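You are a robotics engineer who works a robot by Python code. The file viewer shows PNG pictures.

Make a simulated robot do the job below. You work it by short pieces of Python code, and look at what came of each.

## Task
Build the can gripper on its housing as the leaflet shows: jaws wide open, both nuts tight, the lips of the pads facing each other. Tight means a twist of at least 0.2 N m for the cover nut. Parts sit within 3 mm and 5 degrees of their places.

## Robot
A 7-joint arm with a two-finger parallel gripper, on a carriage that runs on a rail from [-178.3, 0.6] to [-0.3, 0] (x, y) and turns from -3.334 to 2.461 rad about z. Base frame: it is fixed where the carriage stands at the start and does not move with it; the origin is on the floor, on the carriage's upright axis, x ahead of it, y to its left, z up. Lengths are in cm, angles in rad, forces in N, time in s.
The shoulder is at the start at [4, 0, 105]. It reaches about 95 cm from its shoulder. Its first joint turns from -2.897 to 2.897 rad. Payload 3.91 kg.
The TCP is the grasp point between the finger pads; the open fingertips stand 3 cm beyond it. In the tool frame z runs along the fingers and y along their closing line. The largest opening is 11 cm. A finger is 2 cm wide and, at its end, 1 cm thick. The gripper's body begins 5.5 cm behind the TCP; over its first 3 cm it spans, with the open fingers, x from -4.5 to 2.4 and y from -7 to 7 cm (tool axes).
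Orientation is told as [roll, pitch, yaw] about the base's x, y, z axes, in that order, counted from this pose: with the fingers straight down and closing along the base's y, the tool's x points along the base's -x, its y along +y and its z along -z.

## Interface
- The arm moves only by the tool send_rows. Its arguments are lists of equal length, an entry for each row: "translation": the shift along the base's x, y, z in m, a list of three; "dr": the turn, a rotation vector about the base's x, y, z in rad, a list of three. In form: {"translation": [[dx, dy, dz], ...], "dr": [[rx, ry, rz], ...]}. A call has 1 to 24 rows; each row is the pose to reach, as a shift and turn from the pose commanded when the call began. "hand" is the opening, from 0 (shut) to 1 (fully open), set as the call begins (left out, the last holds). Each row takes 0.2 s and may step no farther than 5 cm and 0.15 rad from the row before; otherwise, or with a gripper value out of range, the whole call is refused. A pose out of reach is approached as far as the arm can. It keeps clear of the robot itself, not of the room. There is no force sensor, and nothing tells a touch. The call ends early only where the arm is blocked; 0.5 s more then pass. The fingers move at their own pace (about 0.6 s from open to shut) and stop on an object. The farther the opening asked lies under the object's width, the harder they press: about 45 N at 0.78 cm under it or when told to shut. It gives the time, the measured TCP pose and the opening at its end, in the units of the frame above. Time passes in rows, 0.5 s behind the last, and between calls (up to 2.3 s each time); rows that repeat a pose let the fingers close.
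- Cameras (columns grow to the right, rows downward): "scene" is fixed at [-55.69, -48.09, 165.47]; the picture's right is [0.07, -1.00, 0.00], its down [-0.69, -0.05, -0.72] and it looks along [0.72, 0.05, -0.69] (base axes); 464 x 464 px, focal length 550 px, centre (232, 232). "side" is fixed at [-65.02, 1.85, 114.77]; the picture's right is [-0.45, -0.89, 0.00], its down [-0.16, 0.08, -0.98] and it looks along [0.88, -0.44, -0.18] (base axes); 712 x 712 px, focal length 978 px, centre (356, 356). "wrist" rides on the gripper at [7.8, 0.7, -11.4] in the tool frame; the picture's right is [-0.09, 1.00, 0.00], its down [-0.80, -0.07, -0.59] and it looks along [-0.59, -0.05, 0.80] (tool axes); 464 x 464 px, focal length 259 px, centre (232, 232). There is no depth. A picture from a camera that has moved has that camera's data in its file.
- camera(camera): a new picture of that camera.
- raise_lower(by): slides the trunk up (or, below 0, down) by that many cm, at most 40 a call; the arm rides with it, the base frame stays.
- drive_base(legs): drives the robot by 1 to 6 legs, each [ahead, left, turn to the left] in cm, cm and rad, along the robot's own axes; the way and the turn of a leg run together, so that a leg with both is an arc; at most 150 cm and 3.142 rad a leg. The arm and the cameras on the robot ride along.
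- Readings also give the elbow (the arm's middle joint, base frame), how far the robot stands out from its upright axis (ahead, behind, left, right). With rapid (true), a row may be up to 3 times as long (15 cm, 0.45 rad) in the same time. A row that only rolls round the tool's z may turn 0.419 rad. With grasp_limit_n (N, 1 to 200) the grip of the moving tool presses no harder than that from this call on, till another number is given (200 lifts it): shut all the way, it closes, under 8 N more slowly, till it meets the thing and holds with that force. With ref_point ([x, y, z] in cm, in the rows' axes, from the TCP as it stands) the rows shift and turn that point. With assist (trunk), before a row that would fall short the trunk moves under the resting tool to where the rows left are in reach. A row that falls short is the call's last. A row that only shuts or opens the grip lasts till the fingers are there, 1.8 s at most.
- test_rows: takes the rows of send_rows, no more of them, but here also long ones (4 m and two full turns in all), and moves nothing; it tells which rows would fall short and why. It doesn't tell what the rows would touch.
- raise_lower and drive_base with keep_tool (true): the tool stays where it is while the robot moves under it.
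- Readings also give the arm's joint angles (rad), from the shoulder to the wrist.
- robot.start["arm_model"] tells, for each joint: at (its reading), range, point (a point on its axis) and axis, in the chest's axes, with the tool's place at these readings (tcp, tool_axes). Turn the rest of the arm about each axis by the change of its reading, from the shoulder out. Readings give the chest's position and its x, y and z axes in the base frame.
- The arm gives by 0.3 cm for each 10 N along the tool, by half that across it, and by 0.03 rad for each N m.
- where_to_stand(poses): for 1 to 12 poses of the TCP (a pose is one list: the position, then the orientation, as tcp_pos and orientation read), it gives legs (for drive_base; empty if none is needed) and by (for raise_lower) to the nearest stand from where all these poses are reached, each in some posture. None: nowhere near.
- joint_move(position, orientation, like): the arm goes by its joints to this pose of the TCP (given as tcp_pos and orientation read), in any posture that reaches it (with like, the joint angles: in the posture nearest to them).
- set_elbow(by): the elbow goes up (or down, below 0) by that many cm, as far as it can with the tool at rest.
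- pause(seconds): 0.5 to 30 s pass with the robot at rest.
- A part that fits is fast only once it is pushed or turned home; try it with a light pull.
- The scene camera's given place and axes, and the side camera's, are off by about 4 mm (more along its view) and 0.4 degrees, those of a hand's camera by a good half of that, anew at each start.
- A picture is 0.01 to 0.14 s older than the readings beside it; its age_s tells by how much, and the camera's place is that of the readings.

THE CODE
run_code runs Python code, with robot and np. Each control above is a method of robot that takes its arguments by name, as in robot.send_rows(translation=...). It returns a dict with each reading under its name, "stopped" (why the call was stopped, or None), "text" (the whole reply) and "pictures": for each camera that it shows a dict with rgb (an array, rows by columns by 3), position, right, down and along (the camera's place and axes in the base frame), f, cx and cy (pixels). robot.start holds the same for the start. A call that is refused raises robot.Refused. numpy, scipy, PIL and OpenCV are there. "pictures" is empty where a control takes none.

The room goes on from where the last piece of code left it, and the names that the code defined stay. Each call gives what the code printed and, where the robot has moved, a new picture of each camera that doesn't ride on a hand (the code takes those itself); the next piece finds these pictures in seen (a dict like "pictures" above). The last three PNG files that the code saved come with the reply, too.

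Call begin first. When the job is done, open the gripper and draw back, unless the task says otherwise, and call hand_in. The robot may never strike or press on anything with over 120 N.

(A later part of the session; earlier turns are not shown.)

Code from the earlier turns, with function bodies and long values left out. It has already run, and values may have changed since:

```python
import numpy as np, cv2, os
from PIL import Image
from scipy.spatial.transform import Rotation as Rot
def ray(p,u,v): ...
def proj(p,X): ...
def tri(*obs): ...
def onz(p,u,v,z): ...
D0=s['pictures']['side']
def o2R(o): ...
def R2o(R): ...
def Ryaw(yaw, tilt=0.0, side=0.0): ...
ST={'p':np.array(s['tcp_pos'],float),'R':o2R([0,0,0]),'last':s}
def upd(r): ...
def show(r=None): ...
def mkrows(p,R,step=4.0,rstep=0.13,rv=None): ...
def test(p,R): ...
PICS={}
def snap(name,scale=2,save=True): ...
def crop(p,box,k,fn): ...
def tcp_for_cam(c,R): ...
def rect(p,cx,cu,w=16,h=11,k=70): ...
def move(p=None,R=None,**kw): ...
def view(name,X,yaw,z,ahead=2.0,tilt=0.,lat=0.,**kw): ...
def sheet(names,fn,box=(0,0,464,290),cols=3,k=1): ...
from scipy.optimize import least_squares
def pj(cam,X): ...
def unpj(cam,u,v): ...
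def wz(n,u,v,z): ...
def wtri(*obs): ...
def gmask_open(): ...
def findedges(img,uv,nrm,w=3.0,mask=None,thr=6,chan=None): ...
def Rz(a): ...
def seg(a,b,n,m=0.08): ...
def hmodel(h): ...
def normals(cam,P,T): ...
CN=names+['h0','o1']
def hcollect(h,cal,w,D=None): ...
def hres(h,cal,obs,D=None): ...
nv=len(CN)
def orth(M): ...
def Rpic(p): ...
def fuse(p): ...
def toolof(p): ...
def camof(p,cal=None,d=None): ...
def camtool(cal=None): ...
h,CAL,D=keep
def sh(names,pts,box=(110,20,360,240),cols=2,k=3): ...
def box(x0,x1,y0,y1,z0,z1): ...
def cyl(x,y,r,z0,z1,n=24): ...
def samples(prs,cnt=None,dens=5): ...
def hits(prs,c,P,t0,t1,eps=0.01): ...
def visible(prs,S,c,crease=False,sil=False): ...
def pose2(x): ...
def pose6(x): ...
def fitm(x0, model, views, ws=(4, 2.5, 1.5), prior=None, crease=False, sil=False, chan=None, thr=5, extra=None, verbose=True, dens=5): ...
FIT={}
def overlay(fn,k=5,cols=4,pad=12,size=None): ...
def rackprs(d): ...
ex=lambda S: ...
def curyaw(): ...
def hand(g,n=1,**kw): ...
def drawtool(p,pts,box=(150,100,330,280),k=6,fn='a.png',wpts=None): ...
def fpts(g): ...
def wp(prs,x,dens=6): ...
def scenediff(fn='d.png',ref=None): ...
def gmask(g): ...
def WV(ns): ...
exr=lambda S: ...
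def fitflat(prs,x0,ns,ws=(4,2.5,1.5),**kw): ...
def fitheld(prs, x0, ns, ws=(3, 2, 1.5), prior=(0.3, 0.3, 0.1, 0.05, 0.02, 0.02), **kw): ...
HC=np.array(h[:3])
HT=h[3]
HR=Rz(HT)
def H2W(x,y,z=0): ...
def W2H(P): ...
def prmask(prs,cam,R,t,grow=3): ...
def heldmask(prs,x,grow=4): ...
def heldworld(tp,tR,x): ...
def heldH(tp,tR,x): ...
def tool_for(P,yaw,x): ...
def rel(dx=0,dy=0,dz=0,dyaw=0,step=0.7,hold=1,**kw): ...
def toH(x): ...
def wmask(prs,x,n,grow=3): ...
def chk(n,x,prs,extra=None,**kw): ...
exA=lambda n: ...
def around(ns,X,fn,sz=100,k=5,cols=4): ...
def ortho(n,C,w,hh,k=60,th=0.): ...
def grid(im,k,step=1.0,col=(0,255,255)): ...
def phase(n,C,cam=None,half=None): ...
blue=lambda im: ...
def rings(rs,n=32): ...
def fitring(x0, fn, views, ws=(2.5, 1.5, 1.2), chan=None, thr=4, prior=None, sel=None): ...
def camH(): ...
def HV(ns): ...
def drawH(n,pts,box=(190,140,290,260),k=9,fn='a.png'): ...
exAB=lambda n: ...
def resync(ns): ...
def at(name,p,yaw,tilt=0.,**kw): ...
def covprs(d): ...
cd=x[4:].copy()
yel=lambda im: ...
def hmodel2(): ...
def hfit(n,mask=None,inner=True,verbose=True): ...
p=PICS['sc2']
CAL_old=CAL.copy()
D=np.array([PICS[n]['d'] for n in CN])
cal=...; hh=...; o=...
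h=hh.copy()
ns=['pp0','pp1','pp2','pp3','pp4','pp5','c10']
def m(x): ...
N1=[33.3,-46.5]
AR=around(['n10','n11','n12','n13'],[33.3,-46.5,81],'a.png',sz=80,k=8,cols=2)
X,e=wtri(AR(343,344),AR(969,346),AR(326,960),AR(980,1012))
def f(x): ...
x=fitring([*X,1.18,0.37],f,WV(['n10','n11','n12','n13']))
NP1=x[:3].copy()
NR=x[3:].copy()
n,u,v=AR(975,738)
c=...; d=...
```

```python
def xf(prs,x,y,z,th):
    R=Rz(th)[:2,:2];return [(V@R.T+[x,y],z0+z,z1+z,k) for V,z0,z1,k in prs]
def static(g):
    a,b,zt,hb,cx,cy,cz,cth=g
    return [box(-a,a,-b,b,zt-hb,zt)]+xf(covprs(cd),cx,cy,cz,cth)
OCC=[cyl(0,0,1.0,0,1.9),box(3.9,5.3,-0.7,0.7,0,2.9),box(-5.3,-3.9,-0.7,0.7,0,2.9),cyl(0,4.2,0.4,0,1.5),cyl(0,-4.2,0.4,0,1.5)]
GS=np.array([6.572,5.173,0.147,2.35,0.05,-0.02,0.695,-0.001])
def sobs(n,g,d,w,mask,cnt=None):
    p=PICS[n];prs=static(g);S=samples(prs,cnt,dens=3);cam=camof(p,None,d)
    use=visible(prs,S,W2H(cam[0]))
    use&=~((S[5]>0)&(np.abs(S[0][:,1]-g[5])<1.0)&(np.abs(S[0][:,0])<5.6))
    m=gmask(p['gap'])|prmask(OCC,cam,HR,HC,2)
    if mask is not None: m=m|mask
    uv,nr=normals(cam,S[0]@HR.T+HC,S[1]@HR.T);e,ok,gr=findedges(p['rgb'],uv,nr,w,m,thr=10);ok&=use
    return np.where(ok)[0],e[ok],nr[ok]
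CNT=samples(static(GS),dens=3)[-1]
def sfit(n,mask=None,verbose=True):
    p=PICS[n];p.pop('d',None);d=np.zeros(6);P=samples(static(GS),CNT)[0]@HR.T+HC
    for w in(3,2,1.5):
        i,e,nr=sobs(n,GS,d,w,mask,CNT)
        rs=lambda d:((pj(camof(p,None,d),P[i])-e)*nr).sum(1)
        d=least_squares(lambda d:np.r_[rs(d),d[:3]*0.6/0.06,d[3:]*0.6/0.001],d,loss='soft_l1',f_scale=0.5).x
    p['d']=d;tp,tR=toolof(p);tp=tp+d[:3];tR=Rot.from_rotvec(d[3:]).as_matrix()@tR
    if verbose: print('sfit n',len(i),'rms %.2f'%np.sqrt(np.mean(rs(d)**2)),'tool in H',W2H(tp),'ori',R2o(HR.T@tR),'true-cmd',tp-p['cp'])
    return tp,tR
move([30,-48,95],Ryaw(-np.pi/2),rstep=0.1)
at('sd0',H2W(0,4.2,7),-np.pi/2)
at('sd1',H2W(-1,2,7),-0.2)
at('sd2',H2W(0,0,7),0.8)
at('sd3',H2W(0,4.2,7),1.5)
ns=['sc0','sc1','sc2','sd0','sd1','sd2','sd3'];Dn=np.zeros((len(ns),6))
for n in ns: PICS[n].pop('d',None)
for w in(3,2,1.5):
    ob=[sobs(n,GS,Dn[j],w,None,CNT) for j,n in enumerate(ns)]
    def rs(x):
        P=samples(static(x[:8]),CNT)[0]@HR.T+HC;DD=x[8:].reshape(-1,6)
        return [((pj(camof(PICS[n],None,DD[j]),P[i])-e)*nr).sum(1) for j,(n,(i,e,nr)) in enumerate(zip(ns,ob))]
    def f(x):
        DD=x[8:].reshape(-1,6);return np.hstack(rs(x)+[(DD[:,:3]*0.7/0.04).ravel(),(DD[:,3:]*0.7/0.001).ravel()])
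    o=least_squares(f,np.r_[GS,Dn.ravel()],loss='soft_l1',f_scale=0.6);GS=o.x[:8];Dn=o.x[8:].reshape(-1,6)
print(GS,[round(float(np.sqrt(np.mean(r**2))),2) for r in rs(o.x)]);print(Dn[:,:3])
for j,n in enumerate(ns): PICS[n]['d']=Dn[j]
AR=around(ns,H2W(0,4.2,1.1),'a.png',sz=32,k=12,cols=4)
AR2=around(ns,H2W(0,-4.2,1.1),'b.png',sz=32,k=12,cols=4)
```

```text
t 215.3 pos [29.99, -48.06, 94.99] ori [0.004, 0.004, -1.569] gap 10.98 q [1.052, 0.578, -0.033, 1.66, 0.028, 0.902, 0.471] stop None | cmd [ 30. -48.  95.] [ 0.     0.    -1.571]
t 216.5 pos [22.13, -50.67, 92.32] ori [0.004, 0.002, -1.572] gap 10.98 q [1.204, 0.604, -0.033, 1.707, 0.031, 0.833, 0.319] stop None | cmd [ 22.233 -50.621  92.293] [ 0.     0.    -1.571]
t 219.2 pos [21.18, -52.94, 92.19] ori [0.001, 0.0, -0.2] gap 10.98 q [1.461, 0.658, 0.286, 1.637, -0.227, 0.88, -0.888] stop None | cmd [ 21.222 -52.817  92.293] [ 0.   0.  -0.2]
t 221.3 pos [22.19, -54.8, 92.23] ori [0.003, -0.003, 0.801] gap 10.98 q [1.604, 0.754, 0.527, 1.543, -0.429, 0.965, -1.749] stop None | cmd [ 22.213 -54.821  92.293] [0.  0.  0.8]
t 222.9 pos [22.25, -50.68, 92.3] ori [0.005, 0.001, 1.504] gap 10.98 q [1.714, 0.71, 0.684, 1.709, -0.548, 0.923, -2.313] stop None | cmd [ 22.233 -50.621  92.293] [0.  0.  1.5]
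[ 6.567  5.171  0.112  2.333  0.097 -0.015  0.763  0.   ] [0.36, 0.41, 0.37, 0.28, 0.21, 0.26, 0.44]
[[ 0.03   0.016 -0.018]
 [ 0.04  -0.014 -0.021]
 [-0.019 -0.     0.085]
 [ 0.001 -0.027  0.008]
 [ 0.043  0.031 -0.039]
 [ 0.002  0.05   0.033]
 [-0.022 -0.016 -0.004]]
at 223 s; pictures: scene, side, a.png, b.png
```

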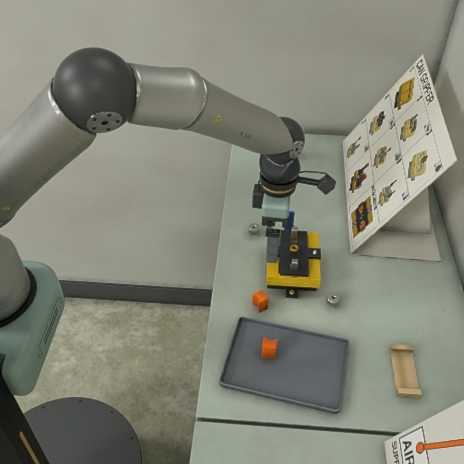

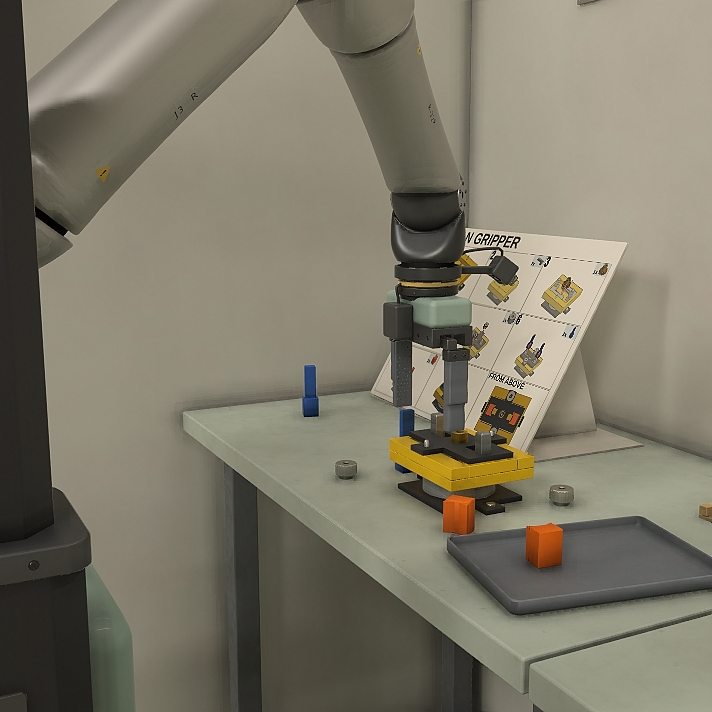

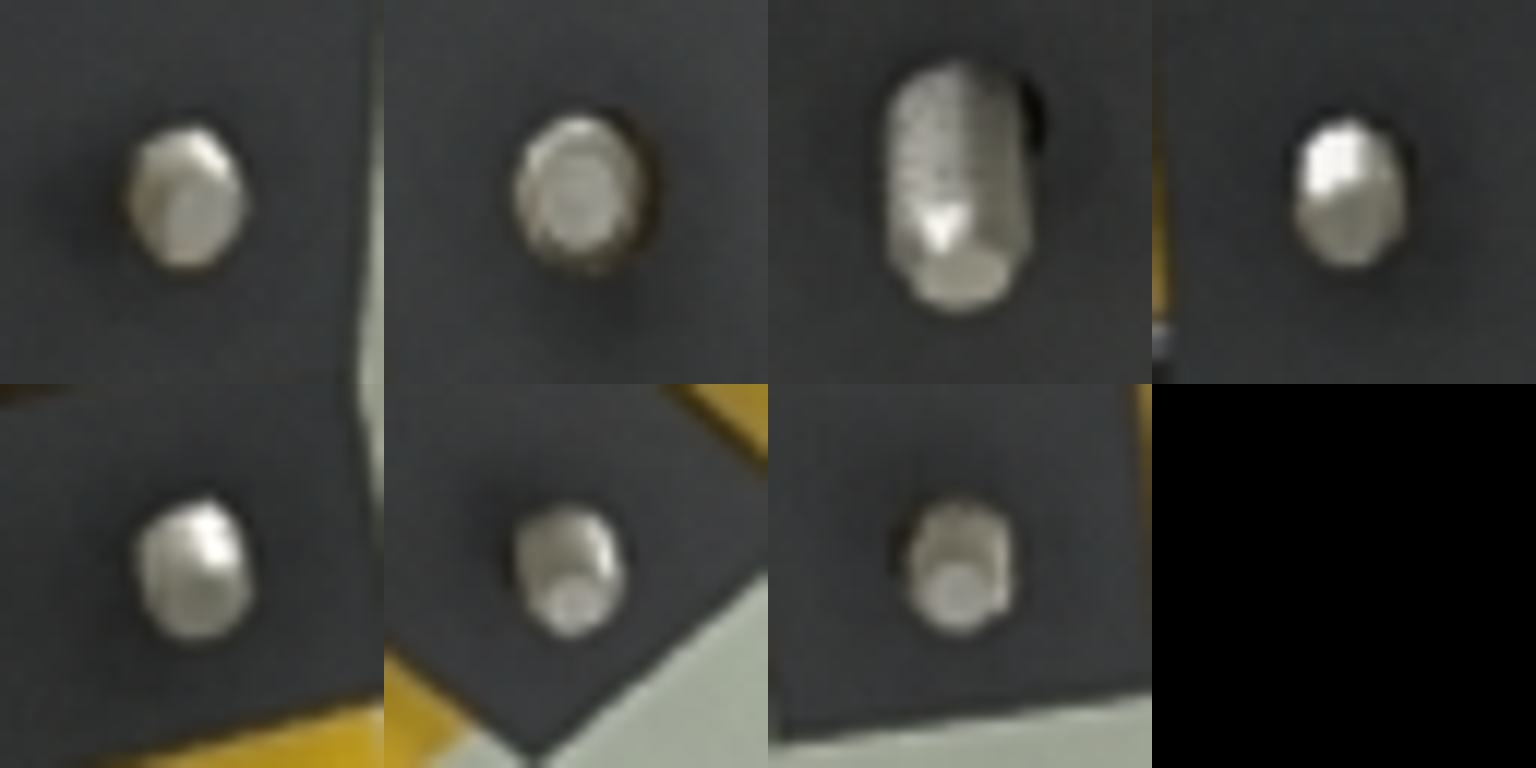

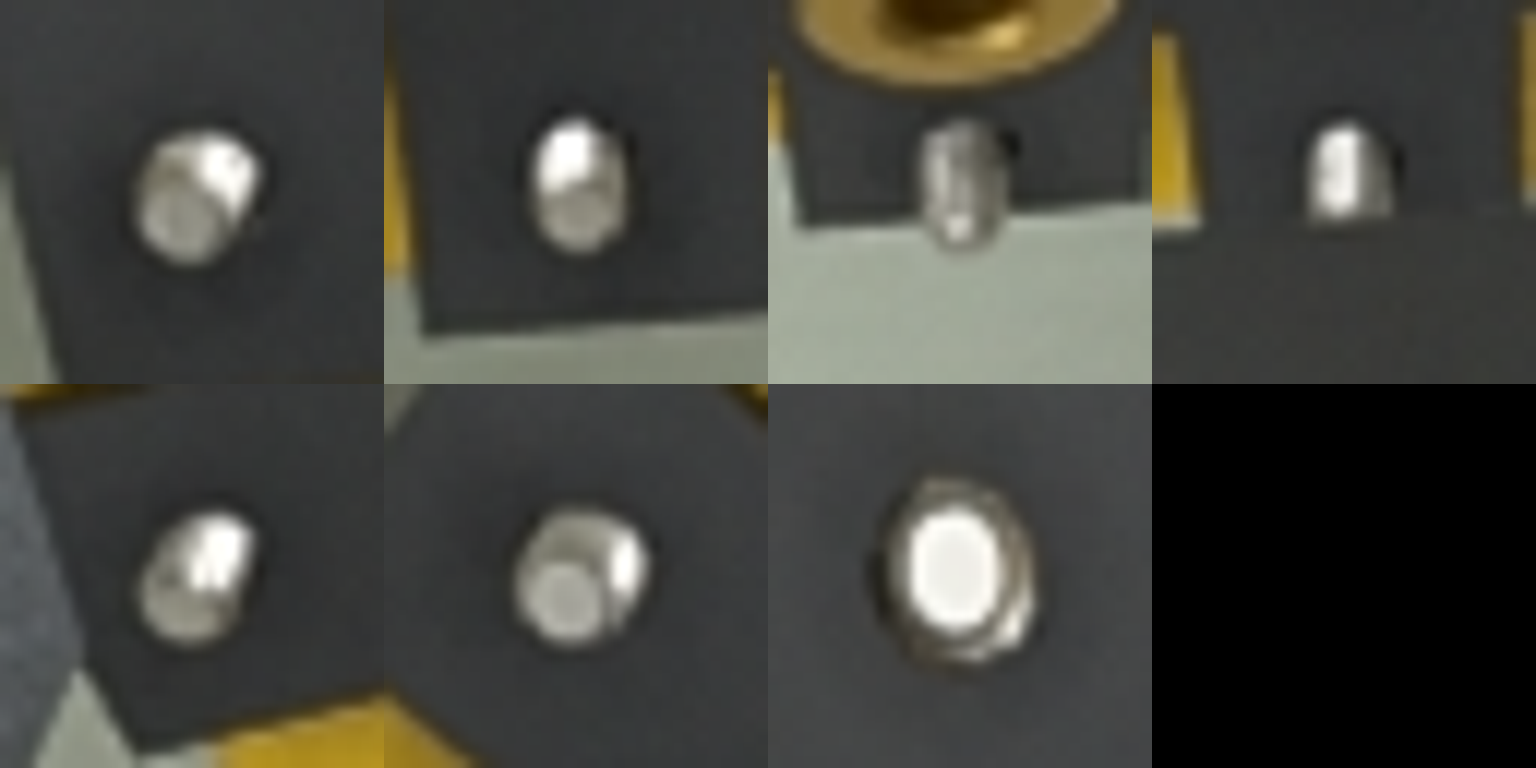

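```python
X,e=wtri(AR(196,215),AR(577,198),AR(960,274),AR(1353,228),AR(199,602),AR(573,601),AR(961,595));SP=W2H(X);print(SP,e)
X,e=wtri(AR2(180,220),AR2(580,217),AR2(963,232),AR2(186,607),AR2(568,601),AR2(954,570));SM=W2H(X);print(SM,e)
move([28,-48,94],Ryaw(0.8),hand=0.38)
move([NP1[0],NP1[1],92],Ryaw(0))
move([NP1[0],NP1[1],86.5],step=2,hold=2)
p=snap('gn0',save=False)
def fn_(x):
    P,T=rings([(NR[0],0),(NR[1],0)]);return P+[x[0],x[1],NP1[2]],T
x=fitring(NP1[:2],fn_,WV(['gn0']));print(x,NP1)
drawtool(p,None,box=(170,110,310,250),k=7,wpts=fn_(x)[0])
```

```text
[0.01  4.169 1.473] [array([-0.1,  0.2]), array([0.1, 0.3]), array([ 0.2, -0.2]), array([-0.2, -0.1]), array([0., 0.]), array([0.2, 0.1]), array([ 0.1, -0.1])]
[ 0.021 -4.213  1.403] [array([ 0.1, -0.3]), array([ 0.2, -0.3]), array([0.4, 0.2]), array([-0.2,  0.1]), array([ 0.1, -0.4]), array([0.2, 0. ])]
t 224.5 pos [27.97, -47.95, 93.97] ori [0.001, 0.004, 0.797] gap 4.69 q [1.51, 0.639, 0.553, 1.703, -0.412, 0.916, -1.585] stop None | cmd [ 28. -48.  94.] [0.  0.  0.8]
t 226.4 pos [33.33, -46.43, 92.0] ori [0.002, 0.004, 0.003] gap 4.22 q [1.251, 0.66, 0.342, 1.66, -0.274, 0.873, -0.801] stop None | cmd [ 33.449 -46.453  92.   ] [-0.  0.  0.]
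t 227.5 pos [33.47, -46.2, 86.48] ori [0.002, 0.004, 0.005] gap 4.22 q [1.241, 0.75, 0.328, 1.681, -0.325, 0.77, -0.764] stop None | cmd [ 33.449 -46.453  86.5  ] [-0.  0.  0.]
ring rms [(0.36, 64)]
[ 33.451 -46.525] [ 33.449 -46.453  81.664]
at 228 s; pictures: scene, side, a.png
```

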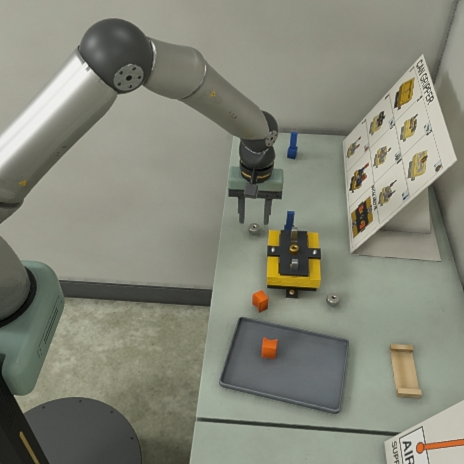

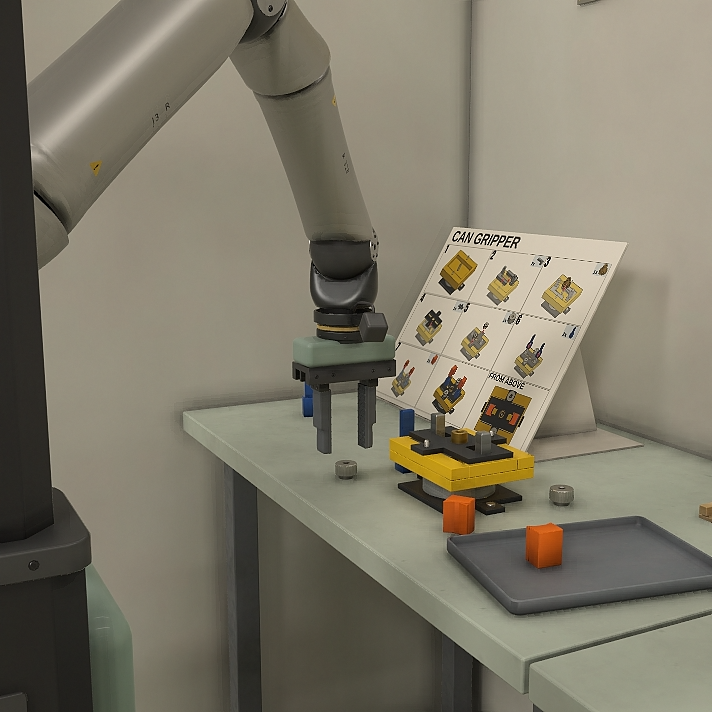

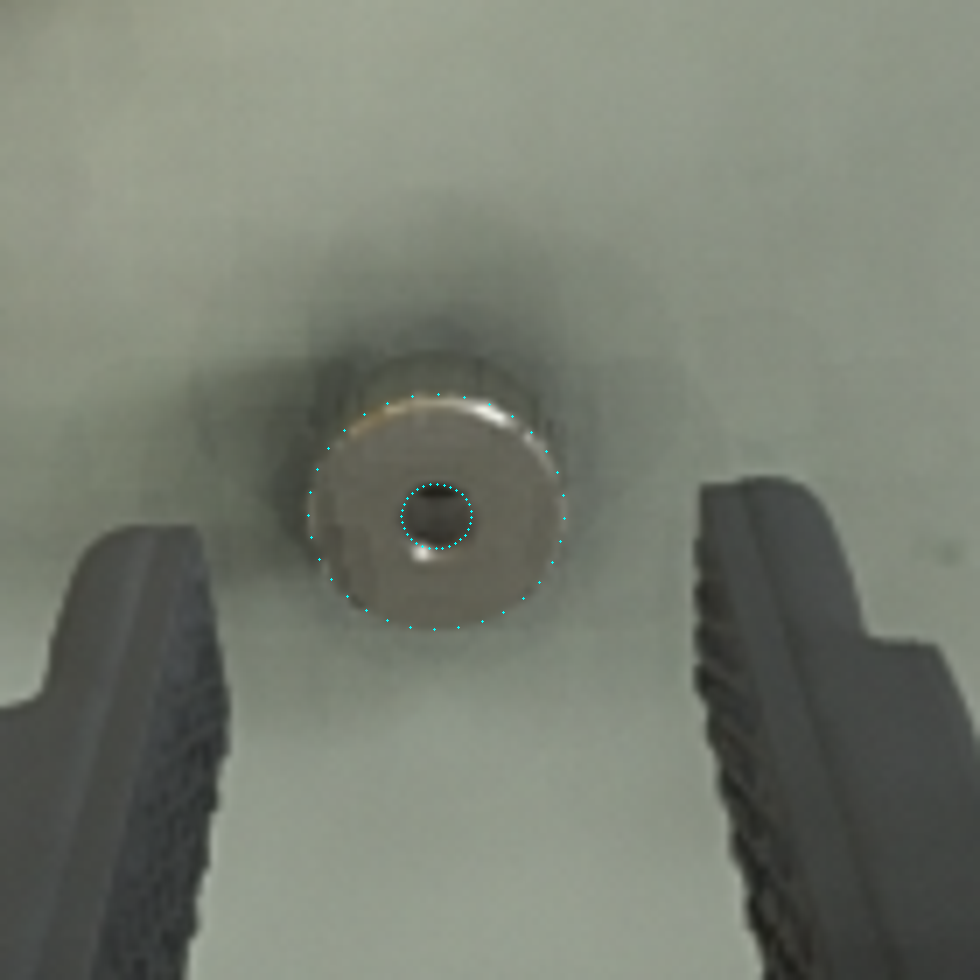

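```python
def nutheld(n,zt,x0=(0,0),ws=(2.5,1.5,1.2)):
    def f(x):
        P,T=rings([(NR[0],0),(NR[1],0)]);return P+[x[0],x[1],zt],T
    x=fitring(np.array(x0,float),f,HV([n]),ws=ws);return x,f(x)[0]
def zof(n):
    p=PICS[n];return toolof(p)[0][2]+(p['d'][2] if p.get('d') is not None else 0)
move([33.45,-46.5,83.45],step=1.0,hold=1)
snap('gn1',save=False);zt=NP1[2]-zof('gn1');x,P_=nutheld('gn1',zt);print(zt,x)
v=Rz(curyaw())@[x[0],x[1],0];rel(dx=v[0],dy=v[1])
hand(0,n=6,grasp_limit_n=25)
snap('gn2',save=False);zt=NP1[2]-(zof('gn1')+zof('gn2'))/2;x,P2=nutheld('gn2',zt);print(zt,x)
rel(dz=9,step=2.5)
snap('gn3',save=False);x,P3=nutheld('gn3',zt);print(x)
Image.fromarray(np.hstack([drawH(n,P,box=(195,150,285,250),k=7,fn=None) for n,P in(('gn1',P_),('gn2',P2),('gn3',P3))])).save('a.png')
```

```text
t 228.7 pos [33.41, -46.52, 83.44] ori [0.002, 0.004, 0.005] gap 4.22 q [1.227, 0.805, 0.305, 1.679, -0.34, 0.716, -0.754] stop None | cmd [ 33.45 -46.5   83.45] [-0.  0.  0.]
ring rms [(0.43, 60)]
-1.7804922012888795 [-0.032 -0.024]
t 229.1 pos [33.4, -46.5, 83.44] ori [0.002, 0.004, 0.005] gap 4.22 q [1.227, 0.805, 0.305, 1.679, -0.34, 0.714, -0.754] stop None | cmd [ 33.418 -46.524  83.45 ] [-0.  0.  0.]
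t 231.3 pos [33.4, -46.5, 83.45] ori [0.002, 0.003, -0.002] gap 2.36 q [1.225, 0.805, 0.304, 1.679, -0.339, 0.714, -0.747] stop None | cmd [ 33.418 -46.524  83.45 ] [-0.  0.  0.]
ring rms [(0.41, 47)]
-1.7823682098713505 [-0.002  0.013]
t 232.6 pos [33.28, -46.38, 92.55] ori [0.002, 0.003, -0.002] gap 2.36 q [1.257, 0.651, 0.347, 1.658, -0.272, 0.883, -0.798] stop None | cmd [ 33.418 -46.524  92.45 ] [-0.  0.  0.]
ring rms [(0.38, 44)]
[0.    0.001]
at 233 s; pictures: scene, side, a.png
```

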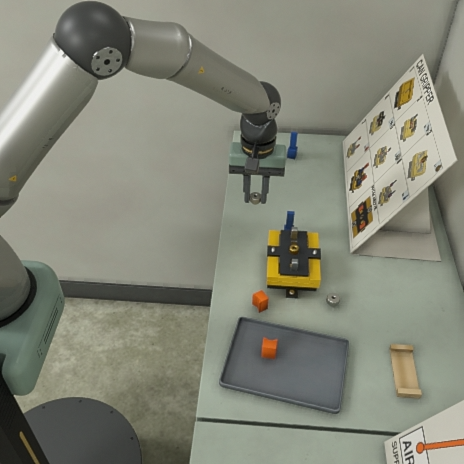

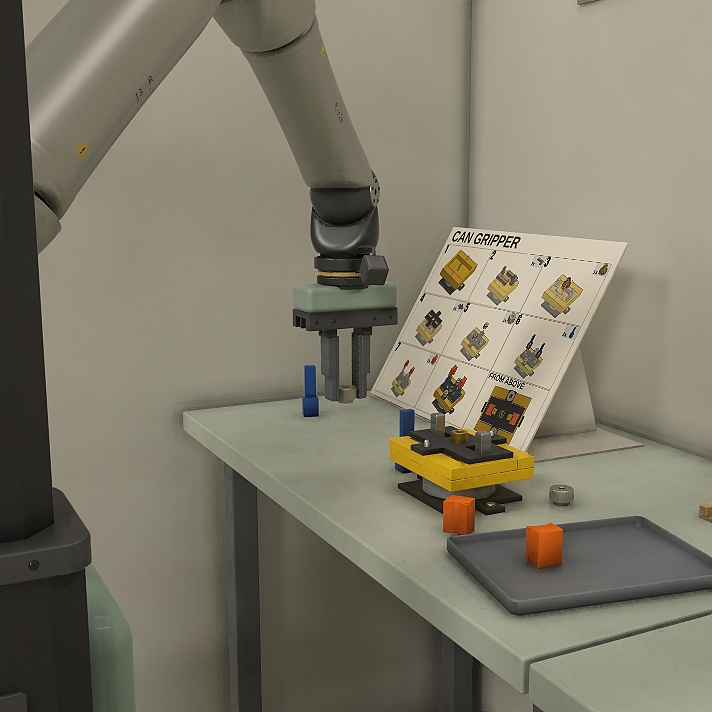

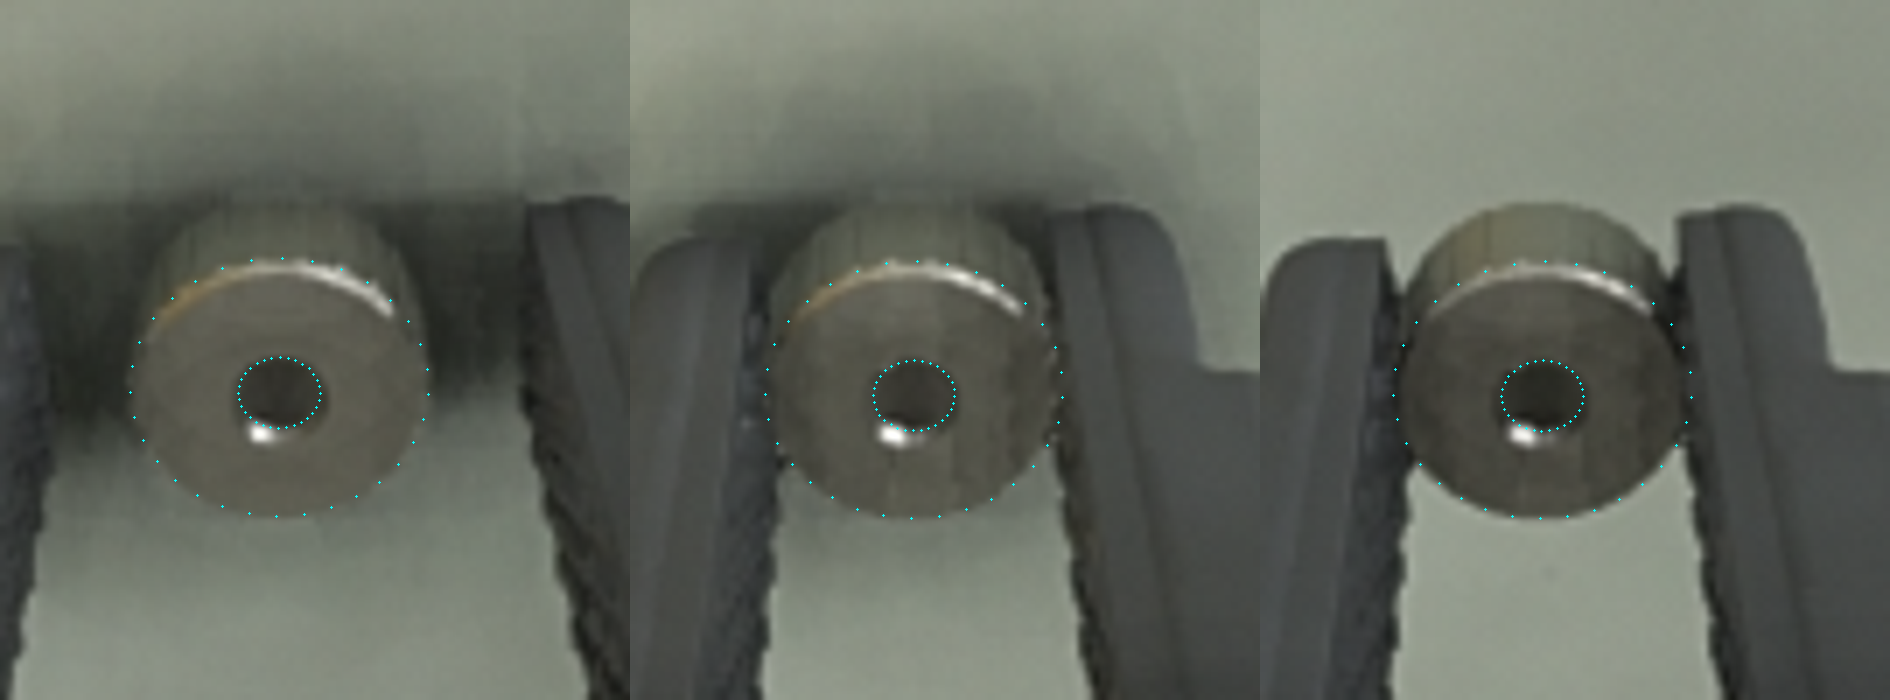

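```python
HN=np.array([0,0,-3.445,0,0,0]);nmask=[cyl(0,0,1.3,0,1.7)]
def chk(n,x,prs,extra=None,**kw):
    snap(n,save=False);m=heldmask(prs,x)
    if extra is not None: m=m|extra(n)
    T_=sfit(n,m);o=heldH(*T_,x);print('  held in H',o);return o
SP=np.array([0.01,4.18]);SM=np.array([0.015,-4.21])
move(H2W(*SP,7.5),Ryaw(1.75))
move(H2W(*SP,1.9+3.445),step=1,hold=1)
o=chk('pn0',HN,nmask)
rel(dx=SP[0]-o[0],dy=SP[1]-o[1],dz=1.6-o[2],step=0.2)
o=chk('pn1',HN,nmask);zc=o[2]
rel(dx=(SP[0]-o[0])*0.7,dy=(SP[1]-o[1])*0.7,dz=-0.15,step=0.2);zc-=0.15
for i in range(6):
    o=chk('pn2',HN,nmask);print('zc',zc)
    if o[2]-zc>0.13: print('resists');break
    rel(dz=-0.15,step=0.2);zc-=0.15
print(nutheld('pn2',-1.782)[0])
crop(PICS['pn2'],(110,40,370,270),4,'a.png')
print(ST['last']['text'])
```

```text
t 235.8 pos [22.26, -50.66, 92.71] ori [0.003, 0.002, 1.755] gap 2.36 q [1.768, 0.735, 0.77, 1.702, -0.609, 0.96, -2.517] stop None | cmd [ 22.243 -50.641  92.793] [0.   0.   1.75]
t 236.8 pos [22.29, -50.65, 90.68] ori [0.003, 0.002, 1.753] gap 2.36 q [1.751, 0.763, 0.744, 1.714, -0.634, 0.918, -2.498] stop None | cmd [ 22.243 -50.641  90.638] [0.   0.   1.75]
sfit n 196 rms 0.49 tool in H [0.04  4.223 5.367] ori [0.002 0.002 1.756] true-cmd [0.031 0.043 0.022]
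  held in H [0.036 4.217 1.922 0.002 0.002 1.756]
t 237.5 pos [22.15, -50.68, 90.33] ori [0.003, 0.003, 1.751] gap 2.36 q [1.749, 0.77, 0.738, 1.716, -0.637, 0.913, -2.496] stop None | cmd [ 22.217 -50.678  90.315] [0.   0.   1.75]
sfit n 193 rms 0.44 tool in H [-0.027  4.179  5.01 ] ori [0.001 0.003 1.755] true-cmd [-0.011  0.036 -0.012]
  held in H [-0.029  4.17   1.565  0.001  0.003  1.755]
t 238.0 pos [22.12, -50.71, 90.19] ori [0.003, 0.003, 1.751] gap 2.36 q [1.749, 0.771, 0.738, 1.716, -0.639, 0.911, -2.496] stop None | cmd [ 22.244 -50.671  90.165] [0.   0.   1.75]
sfit n 194 rms 0.44 tool in H [-0.046  4.16   4.885] ori [0.001 0.003 1.755] true-cmd [-0.058  0.01   0.013]
  held in H [-0.048  4.15   1.44   0.001  0.003  1.755]
zc 1.4154850171858357
t 238.7 pos [22.12, -50.76, 90.08] ori [0.003, 0.003, 1.751] gap 2.36 q [1.747, 0.773, 0.735, 1.716, -0.641, 0.908, -2.494] stop None | cmd [ 22.244 -50.671  90.015] [0.   0.   1.75]
sfit n 193 rms 0.46 tool in H [-0.015  4.176  4.7  ] ori [0.    0.002 1.755] true-cmd [-0.027  0.026 -0.023]
  held in H [-0.015  4.169  1.255  0.     0.002  1.755]
zc 1.2654850171858358
t 239.2 pos [22.16, -50.63, 89.89] ori [0.003, 0.003, 1.751] gap 2.36 q [1.745, 0.775, 0.735, 1.717, -0.641, 0.904, -2.492] stop None | cmd [ 22.244 -50.671  89.865] [0.   0.   1.75]
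sfit n 193 rms 0.46 tool in H [0.018 4.197 4.615] ori [0.001 0.003 1.756] true-cmd [0.007 0.046 0.043]
  held in H [0.017 4.187 1.17  0.001 0.003 1.756]
zc 1.115485017185836
t 239.7 pos [22.17, -50.63, 89.89] ori [0.003, 0.003, 1.751] gap 2.36 q [1.745, 0.775, 0.733, 1.717, -0.641, 0.904, -2.492] stop None | cmd [ 22.244 -50.671  89.715] [0.   0.   1.75]
sfit n 193 rms 0.46 tool in H [0.019 4.197 4.613] ori [0.001 0.003 1.756] true-cmd [0.008 0.047 0.191]
  held in H [0.017 4.187 1.168 0.001 0.003 1.756]
zc 0.9654850171858359
resists
ring rms [(0.77, 50)]
[ 0.035 -0.008]
time_s: 239.7
tcp_pos: [22.17, -50.63, 89.89]
orientation: [0.003, 0.003, 1.751]
finger_gap: 2.36
joint angles: [1.745, 0.775, 0.733, 1.717, -0.641, 0.904, -2.492]
elbow: [1.49, -28.65, 130.35]
joints allow a turn about the tool's z of: [6.283, -0.873]
trunk travel left (down, up): [-49.5, 9.5]
robot x, y, heading: [0.19, -0.08, -0.001]
stands out: [28.2, 199.4, 22.0, 60.8]
chest position: [-0.04, 0.1, 105.07]
chest axes: [[1.0, 0.0, 0.0001], [0.0, 1.0, -0.0003], [-0.0001, 0.0003, 1.0]]
at 240 s; pictures: scene, side, a.png
```

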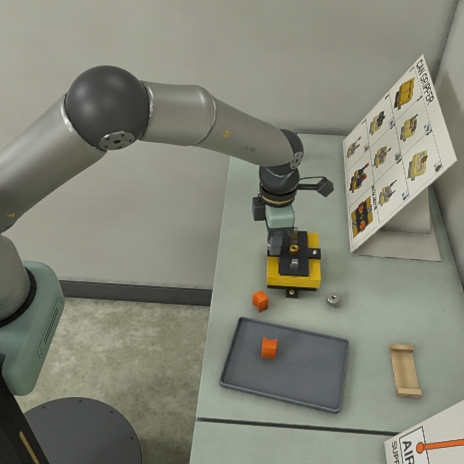

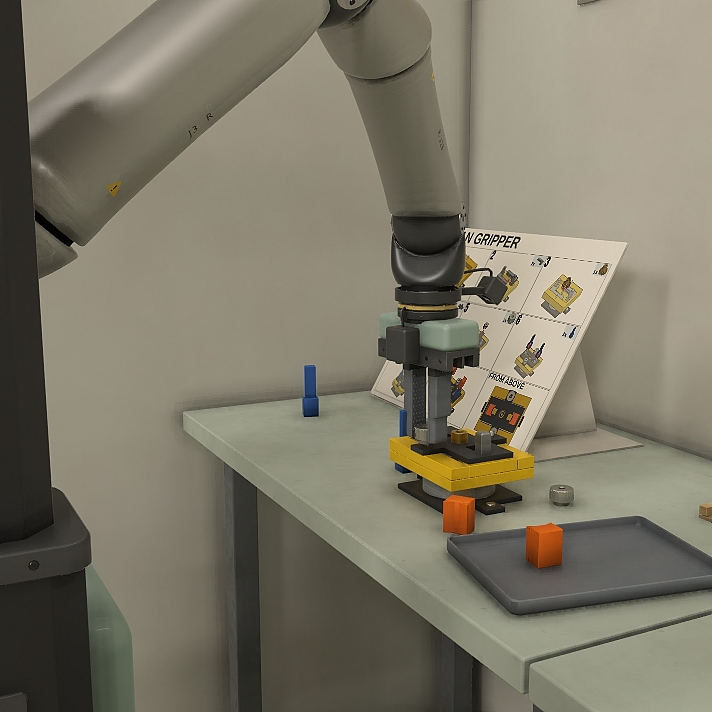

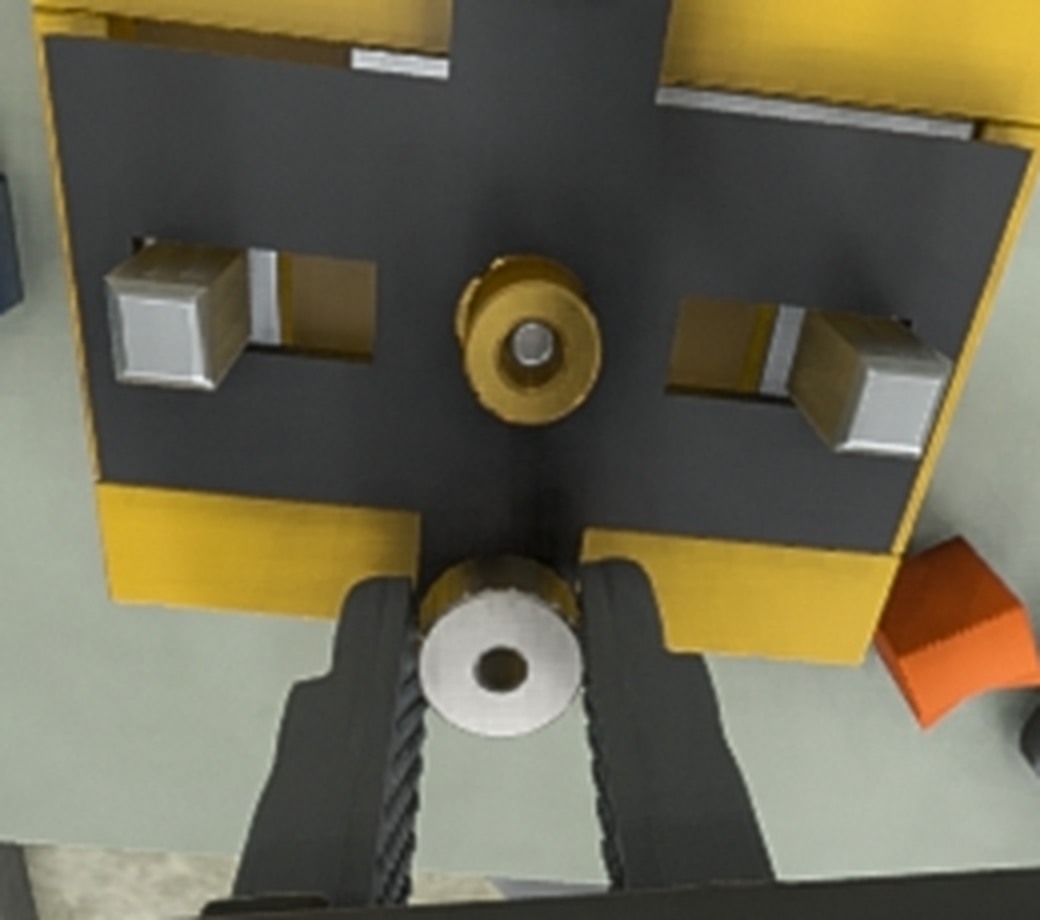

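```python
YAW=[1.75]
def turn(a,dz=0,rstep=0.2,**kw):
    r=move(ST['p']+[0,0,dz],Rz(a)@ST['R'],rv=[0,0,a],rstep=min(rstep,0.14 if dz else 0.4),hold=1,verbose=False,**kw);YAW[0]+=a;return r
def nstat(n):
    snap(n,save=False);tp,tR=sfit(n,heldmask(nmask,HN),verbose=False);o=heldH(tp,tR,HN)
    e=Rot.from_matrix(tR@ST['R'].T).as_rotvec()
    print('yaw %.2f'%YAW[0],'nut',o[:3],'true-cmd',tp-ST['p'],'rot err',e,'gap',ST['last']['finger_gap'],'j7',ST['last']['joint angles'][6],ST['last']['stopped']);return o,tp-ST['p'],e
NN=[]
for i in range(3):
    turn(-0.9,rstep=0.15);o,e,er=nstat('tn%d'%i);NN.append('tn%d'%i)
    if abs(er[2])>0.02: break
    if e[2]<0.15: rel(dz=e[2]-0.2,verbose=False)
sheet(['pn2']+NN,'a.png',box=(195,150,285,250),cols=4,k=5)
```

```text
yaw 0.85 nut [0.028 4.204 1.176] true-cmd [0.023 0.055 0.199] rot err [-0.     0.002  0.004] gap 2.36 j7 -1.735 None
yaw -0.05 nut [0.04  4.185 1.15 ] true-cmd [0.024 0.032 0.172] rot err [ 0.001 -0.001  0.001] gap 2.36 j7 -0.967 None
yaw -0.95 nut [0.018 4.15  1.125] true-cmd [ 0.012 -0.002  0.147] rot err [0.    0.001 0.005] gap 2.36 j7 -0.225 None
at 245 s; pictures: scene, side, a.png
```

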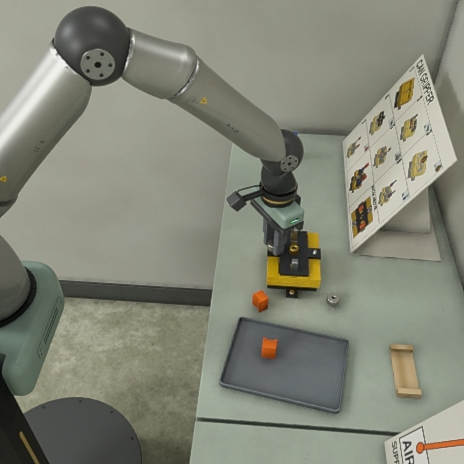

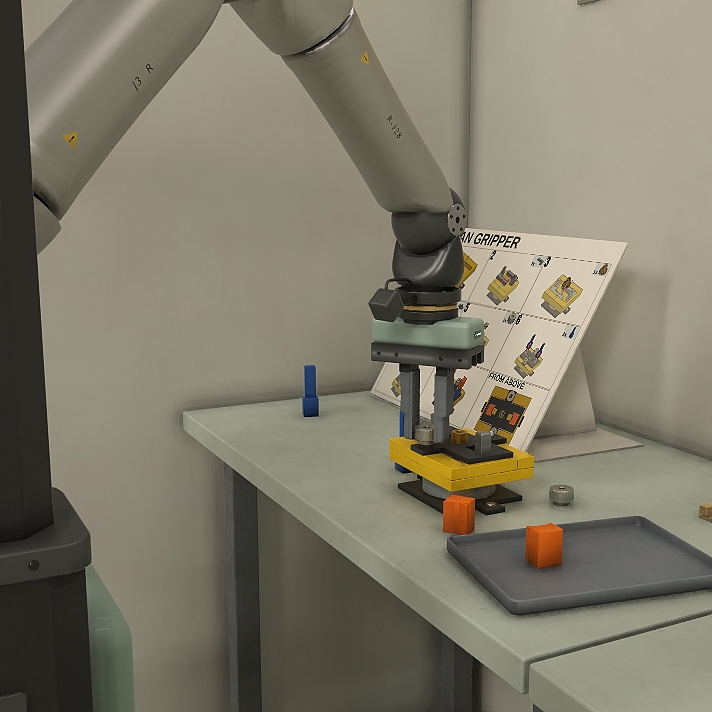

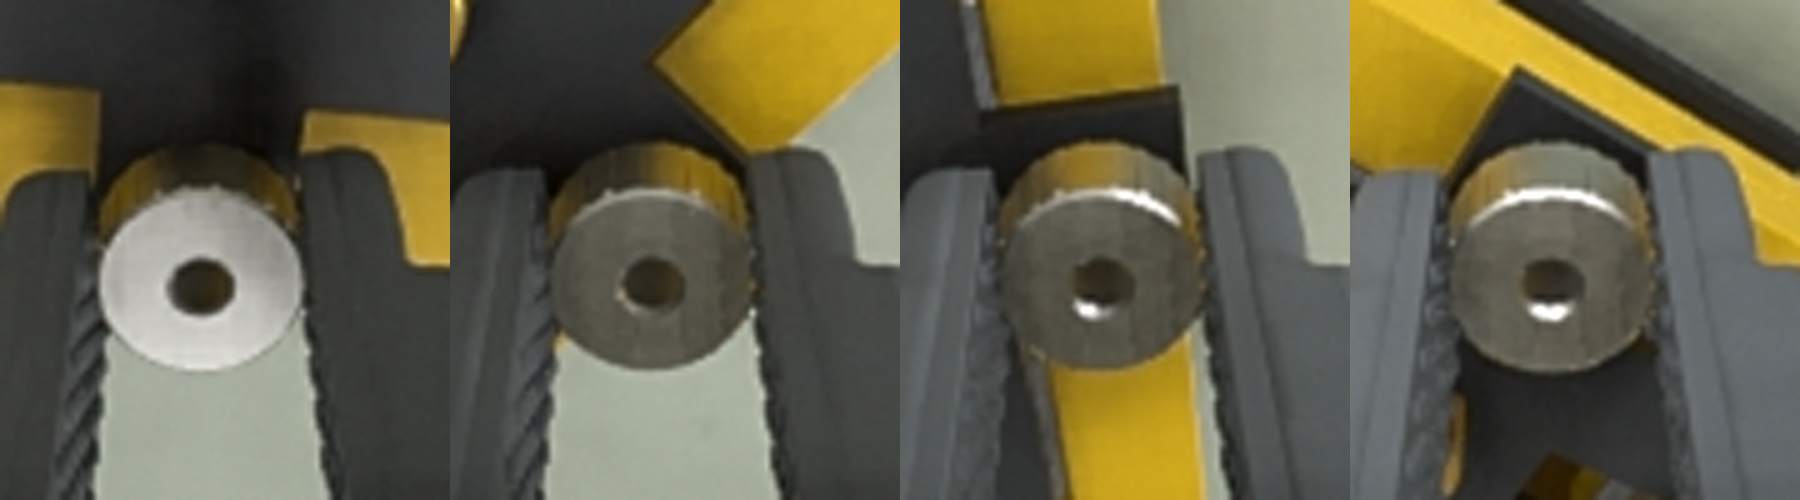

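```python
NN=[]
for i in range(4):
    turn(-0.85,rstep=0.15);o,e,er=nstat('tn%d'%i);NN.append('tn%d'%i)
    if abs(er[2])>0.02: break
    if e[2]<0.12: rel(dz=e[2]-0.17,verbose=False)
sheet(NN,'a.png',box=(195,150,285,250),cols=4,k=5)
print(ST['last']['text'])
```

```text
yaw -1.80 nut [0.027 4.175 1.184] true-cmd [0.02  0.027 0.259] rot err [-0.001  0.001  0.006] gap 2.36 j7 0.494 None
yaw -2.65 nut [0.018 4.16  1.086] true-cmd [0.001 0.005 0.162] rot err [ 0.001 -0.002  0.004] gap 2.36 j7 1.199 None
yaw -3.50 nut [0.015 4.194 1.06 ] true-cmd [0.001 0.052 0.135] rot err [-0.003 -0.001  0.002] gap 2.36 j7 1.923 None
yaw -4.35 nut [0.001 4.186 1.052] true-cmd [-0.007  0.047  0.128] rot err [-0.003  0.001  0.001] gap 2.36 j7 2.644 None
time_s: 251.0
tcp_pos: [22.23, -50.65, 89.82]
orientation: [0.003, 0.003, 1.933]
finger_gap: 2.36
joint angles: [0.709, 0.775, -0.73, 1.717, 0.637, 0.899, 2.644]
elbow: [24.11, -20.4, 130.18]
joints allow a turn about the tool's z of: [0.698, -6.283]
trunk travel left (down, up): [-49.5, 9.5]
robot x, y, heading: [0.19, -0.08, -0.001]
stands out: [31.2, 199.4, 22.0, 60.7]
chest position: [-0.03, 0.09, 105.07]
chest axes: [[1.0, 0.0, 0.0], [0.0, 1.0, -0.0001], [0.0, 0.0001, 1.0]]
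at 251 s; pictures: scene, side, a.png
```

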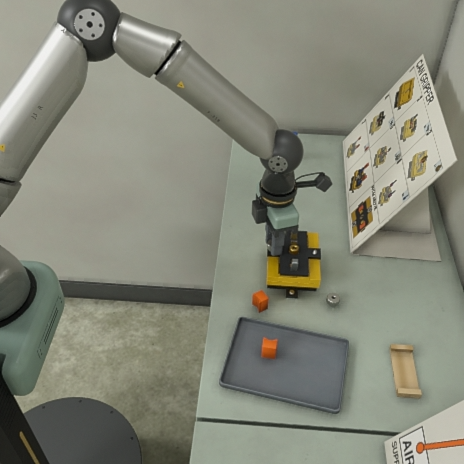

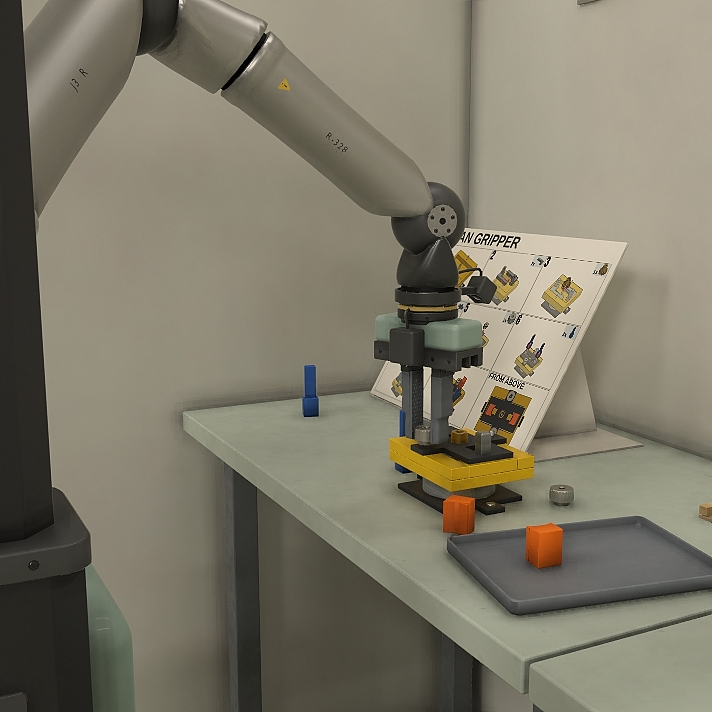

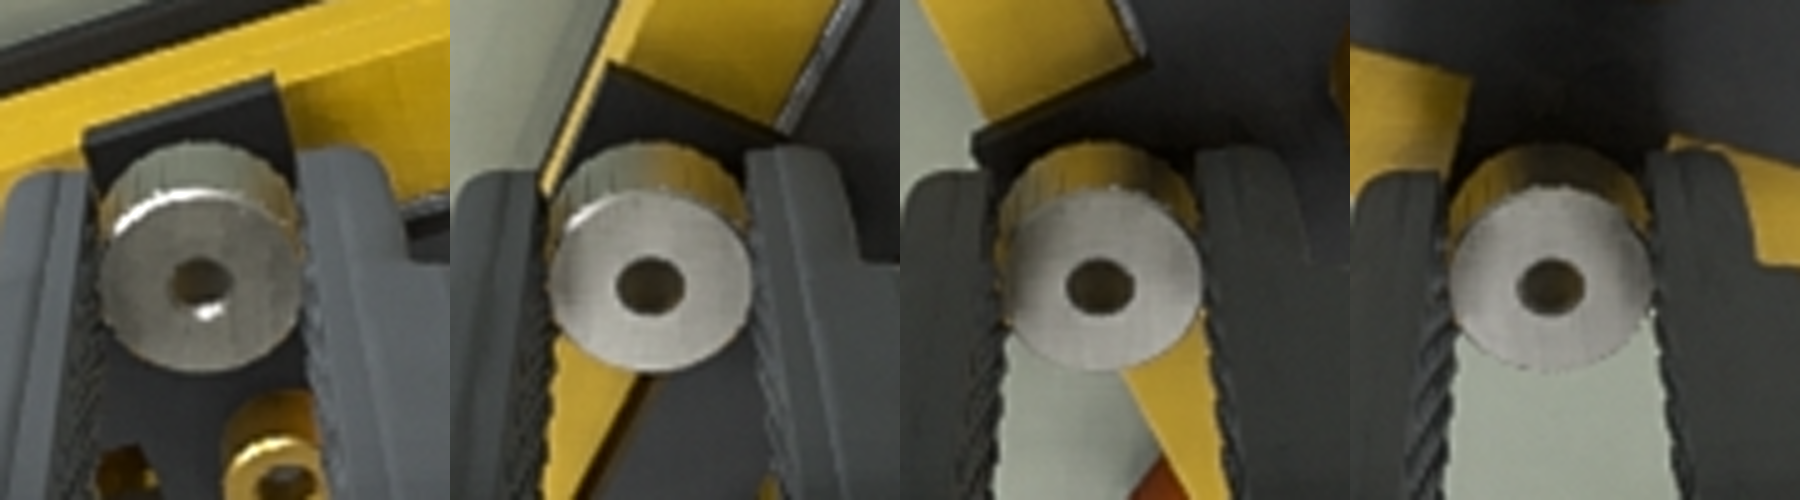

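```python
rel(dz=0.128+0.15,step=0.15,verbose=False);o,e,er=nstat('tp0');print(nutheld('tp0',-1.782)[0])
if e[2]<-0.08:
    rel(dz=e[2],verbose=False)
    hand(0.31,n=3)
    turn(6.1,rstep=0.3);o,e,er=nstat('tp1');print(nutheld('tp1',-1.782)[0])
    sheet(['tp0','tp1'],'a.png',box=(185,150,295,250),cols=4,k=6)
```

```text
yaw -4.35 nut [0.001 4.188 1.056] true-cmd [-0.006  0.048 -0.146] rot err [-0.003  0.001 -0.   ] gap 2.36 j7 2.644 None
ring rms [(0.72, 49)]
[0.04  0.005]
t 253.1 pos [22.23, -50.65, 89.83] ori [0.003, 0.003, 1.933] gap 3.37 q [0.707, 0.775, -0.731, 1.717, 0.637, 0.899, 2.642] stop None | cmd [ 22.244 -50.671  89.794] [0.    0.    1.933]
yaw 1.75 nut [-0.01   4.193  1.052] true-cmd [-0.03   0.044 -0.004] rot err [-0.001 -0.003  0.002] gap 3.37 j7 -2.501 None
ring rms [(0.65, 57)]
[ 0.031 -0.016]
at 258 s; pictures: scene, side
```

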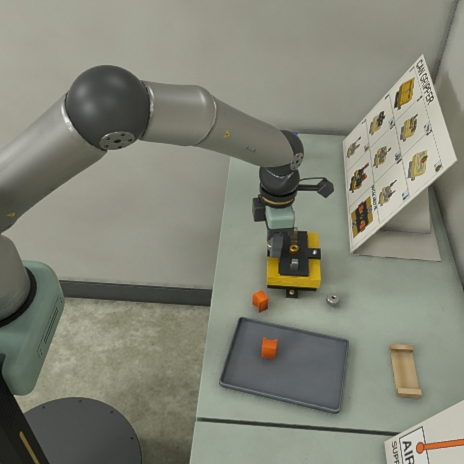

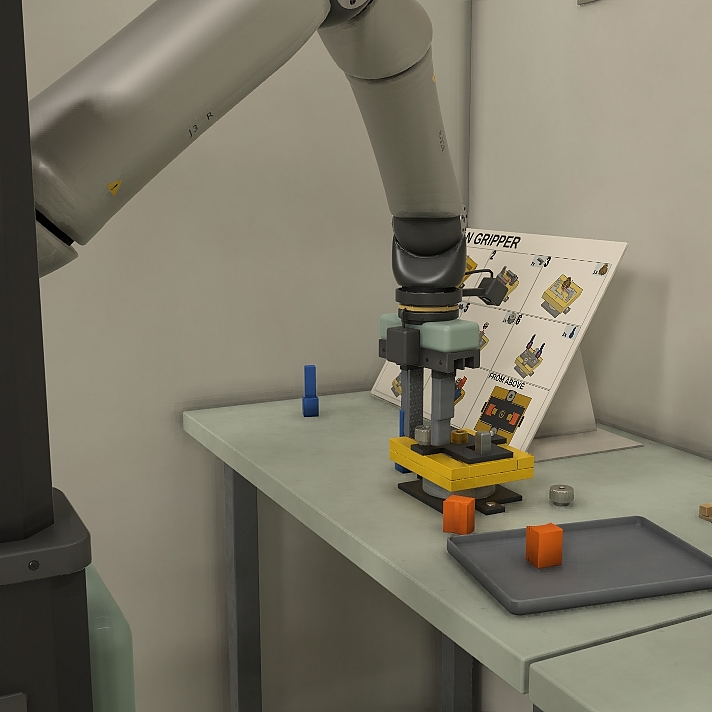

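```python
def stroke(n=7,a=0.87,force=25,lim=0.011):
    hand(0,n=5,grasp_limit_n=force);rel(dz=-0.06,verbose=False);NN=[]
    for i in range(n):
        turn(-a,dz=-0.12*a/6.28);o,e,er=nstat('tn%d'%i);NN.append('tn%d'%i)
        if er[2]>lim or ST['last']['stopped']: print('torque rises');break
    sheet(NN,'a.png',box=(195,150,285,250),cols=4,k=5)
    return o,e,er
def rewind(e,to=1.75):
    hand(0.31,n=3);rel(dz=e[2],verbose=False)
    turn(to-YAW[0],rstep=0.3);o,e,er=nstat('tp1');print(nutheld('tp1',-1.782)[0])
o,e,er=stroke()
```

```text
t 259.4 pos [22.24, -50.64, 89.76] ori [-0.002, 0.001, 1.753] gap 2.41 q [1.744, 0.775, 0.728, 1.717, -0.634, 0.899, -2.501] stop None | cmd [ 22.244 -50.671  89.794] [0.   0.   1.75]
yaw 0.88 nut [0.045 4.215 1.057] true-cmd [0.031 0.065 0.077] rot err [-0.    -0.001 -0.001] gap 2.41 j7 -1.749 None
yaw 0.01 nut [0.056 4.191 1.045] true-cmd [0.035 0.051 0.082] rot err [-0.003 -0.003  0.001] gap 2.41 j7 -1.025 None
yaw -0.86 nut [0.04  4.141 1.018] true-cmd [ 0.038 -0.001  0.071] rot err [-0.002  0.002  0.004] gap 2.41 j7 -0.288 None
yaw -1.73 nut [0.016 4.158 1.073] true-cmd [0.011 0.012 0.143] rot err [-0.001  0.002  0.004] gap 2.41 j7 0.429 None
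yaw -2.60 nut [-0.006  4.144  0.967] true-cmd [-0.006 -0.012  0.053] rot err [ 0.001  0.003 -0.002] gap 2.41 j7 1.175 None
yaw -3.47 nut [-0.004  4.2    0.954] true-cmd [-0.014  0.044  0.058] rot err [ 0.002  0.    -0.002] gap 2.41 j7 1.894 None
yaw -4.34 nut [-0.001  4.205  0.948] true-cmd [-0.018  0.052  0.068] rot err [ 0.001 -0.002  0.001] gap 2.41 j7 2.639 None
at 272 s; pictures: scene, side, a.png
```

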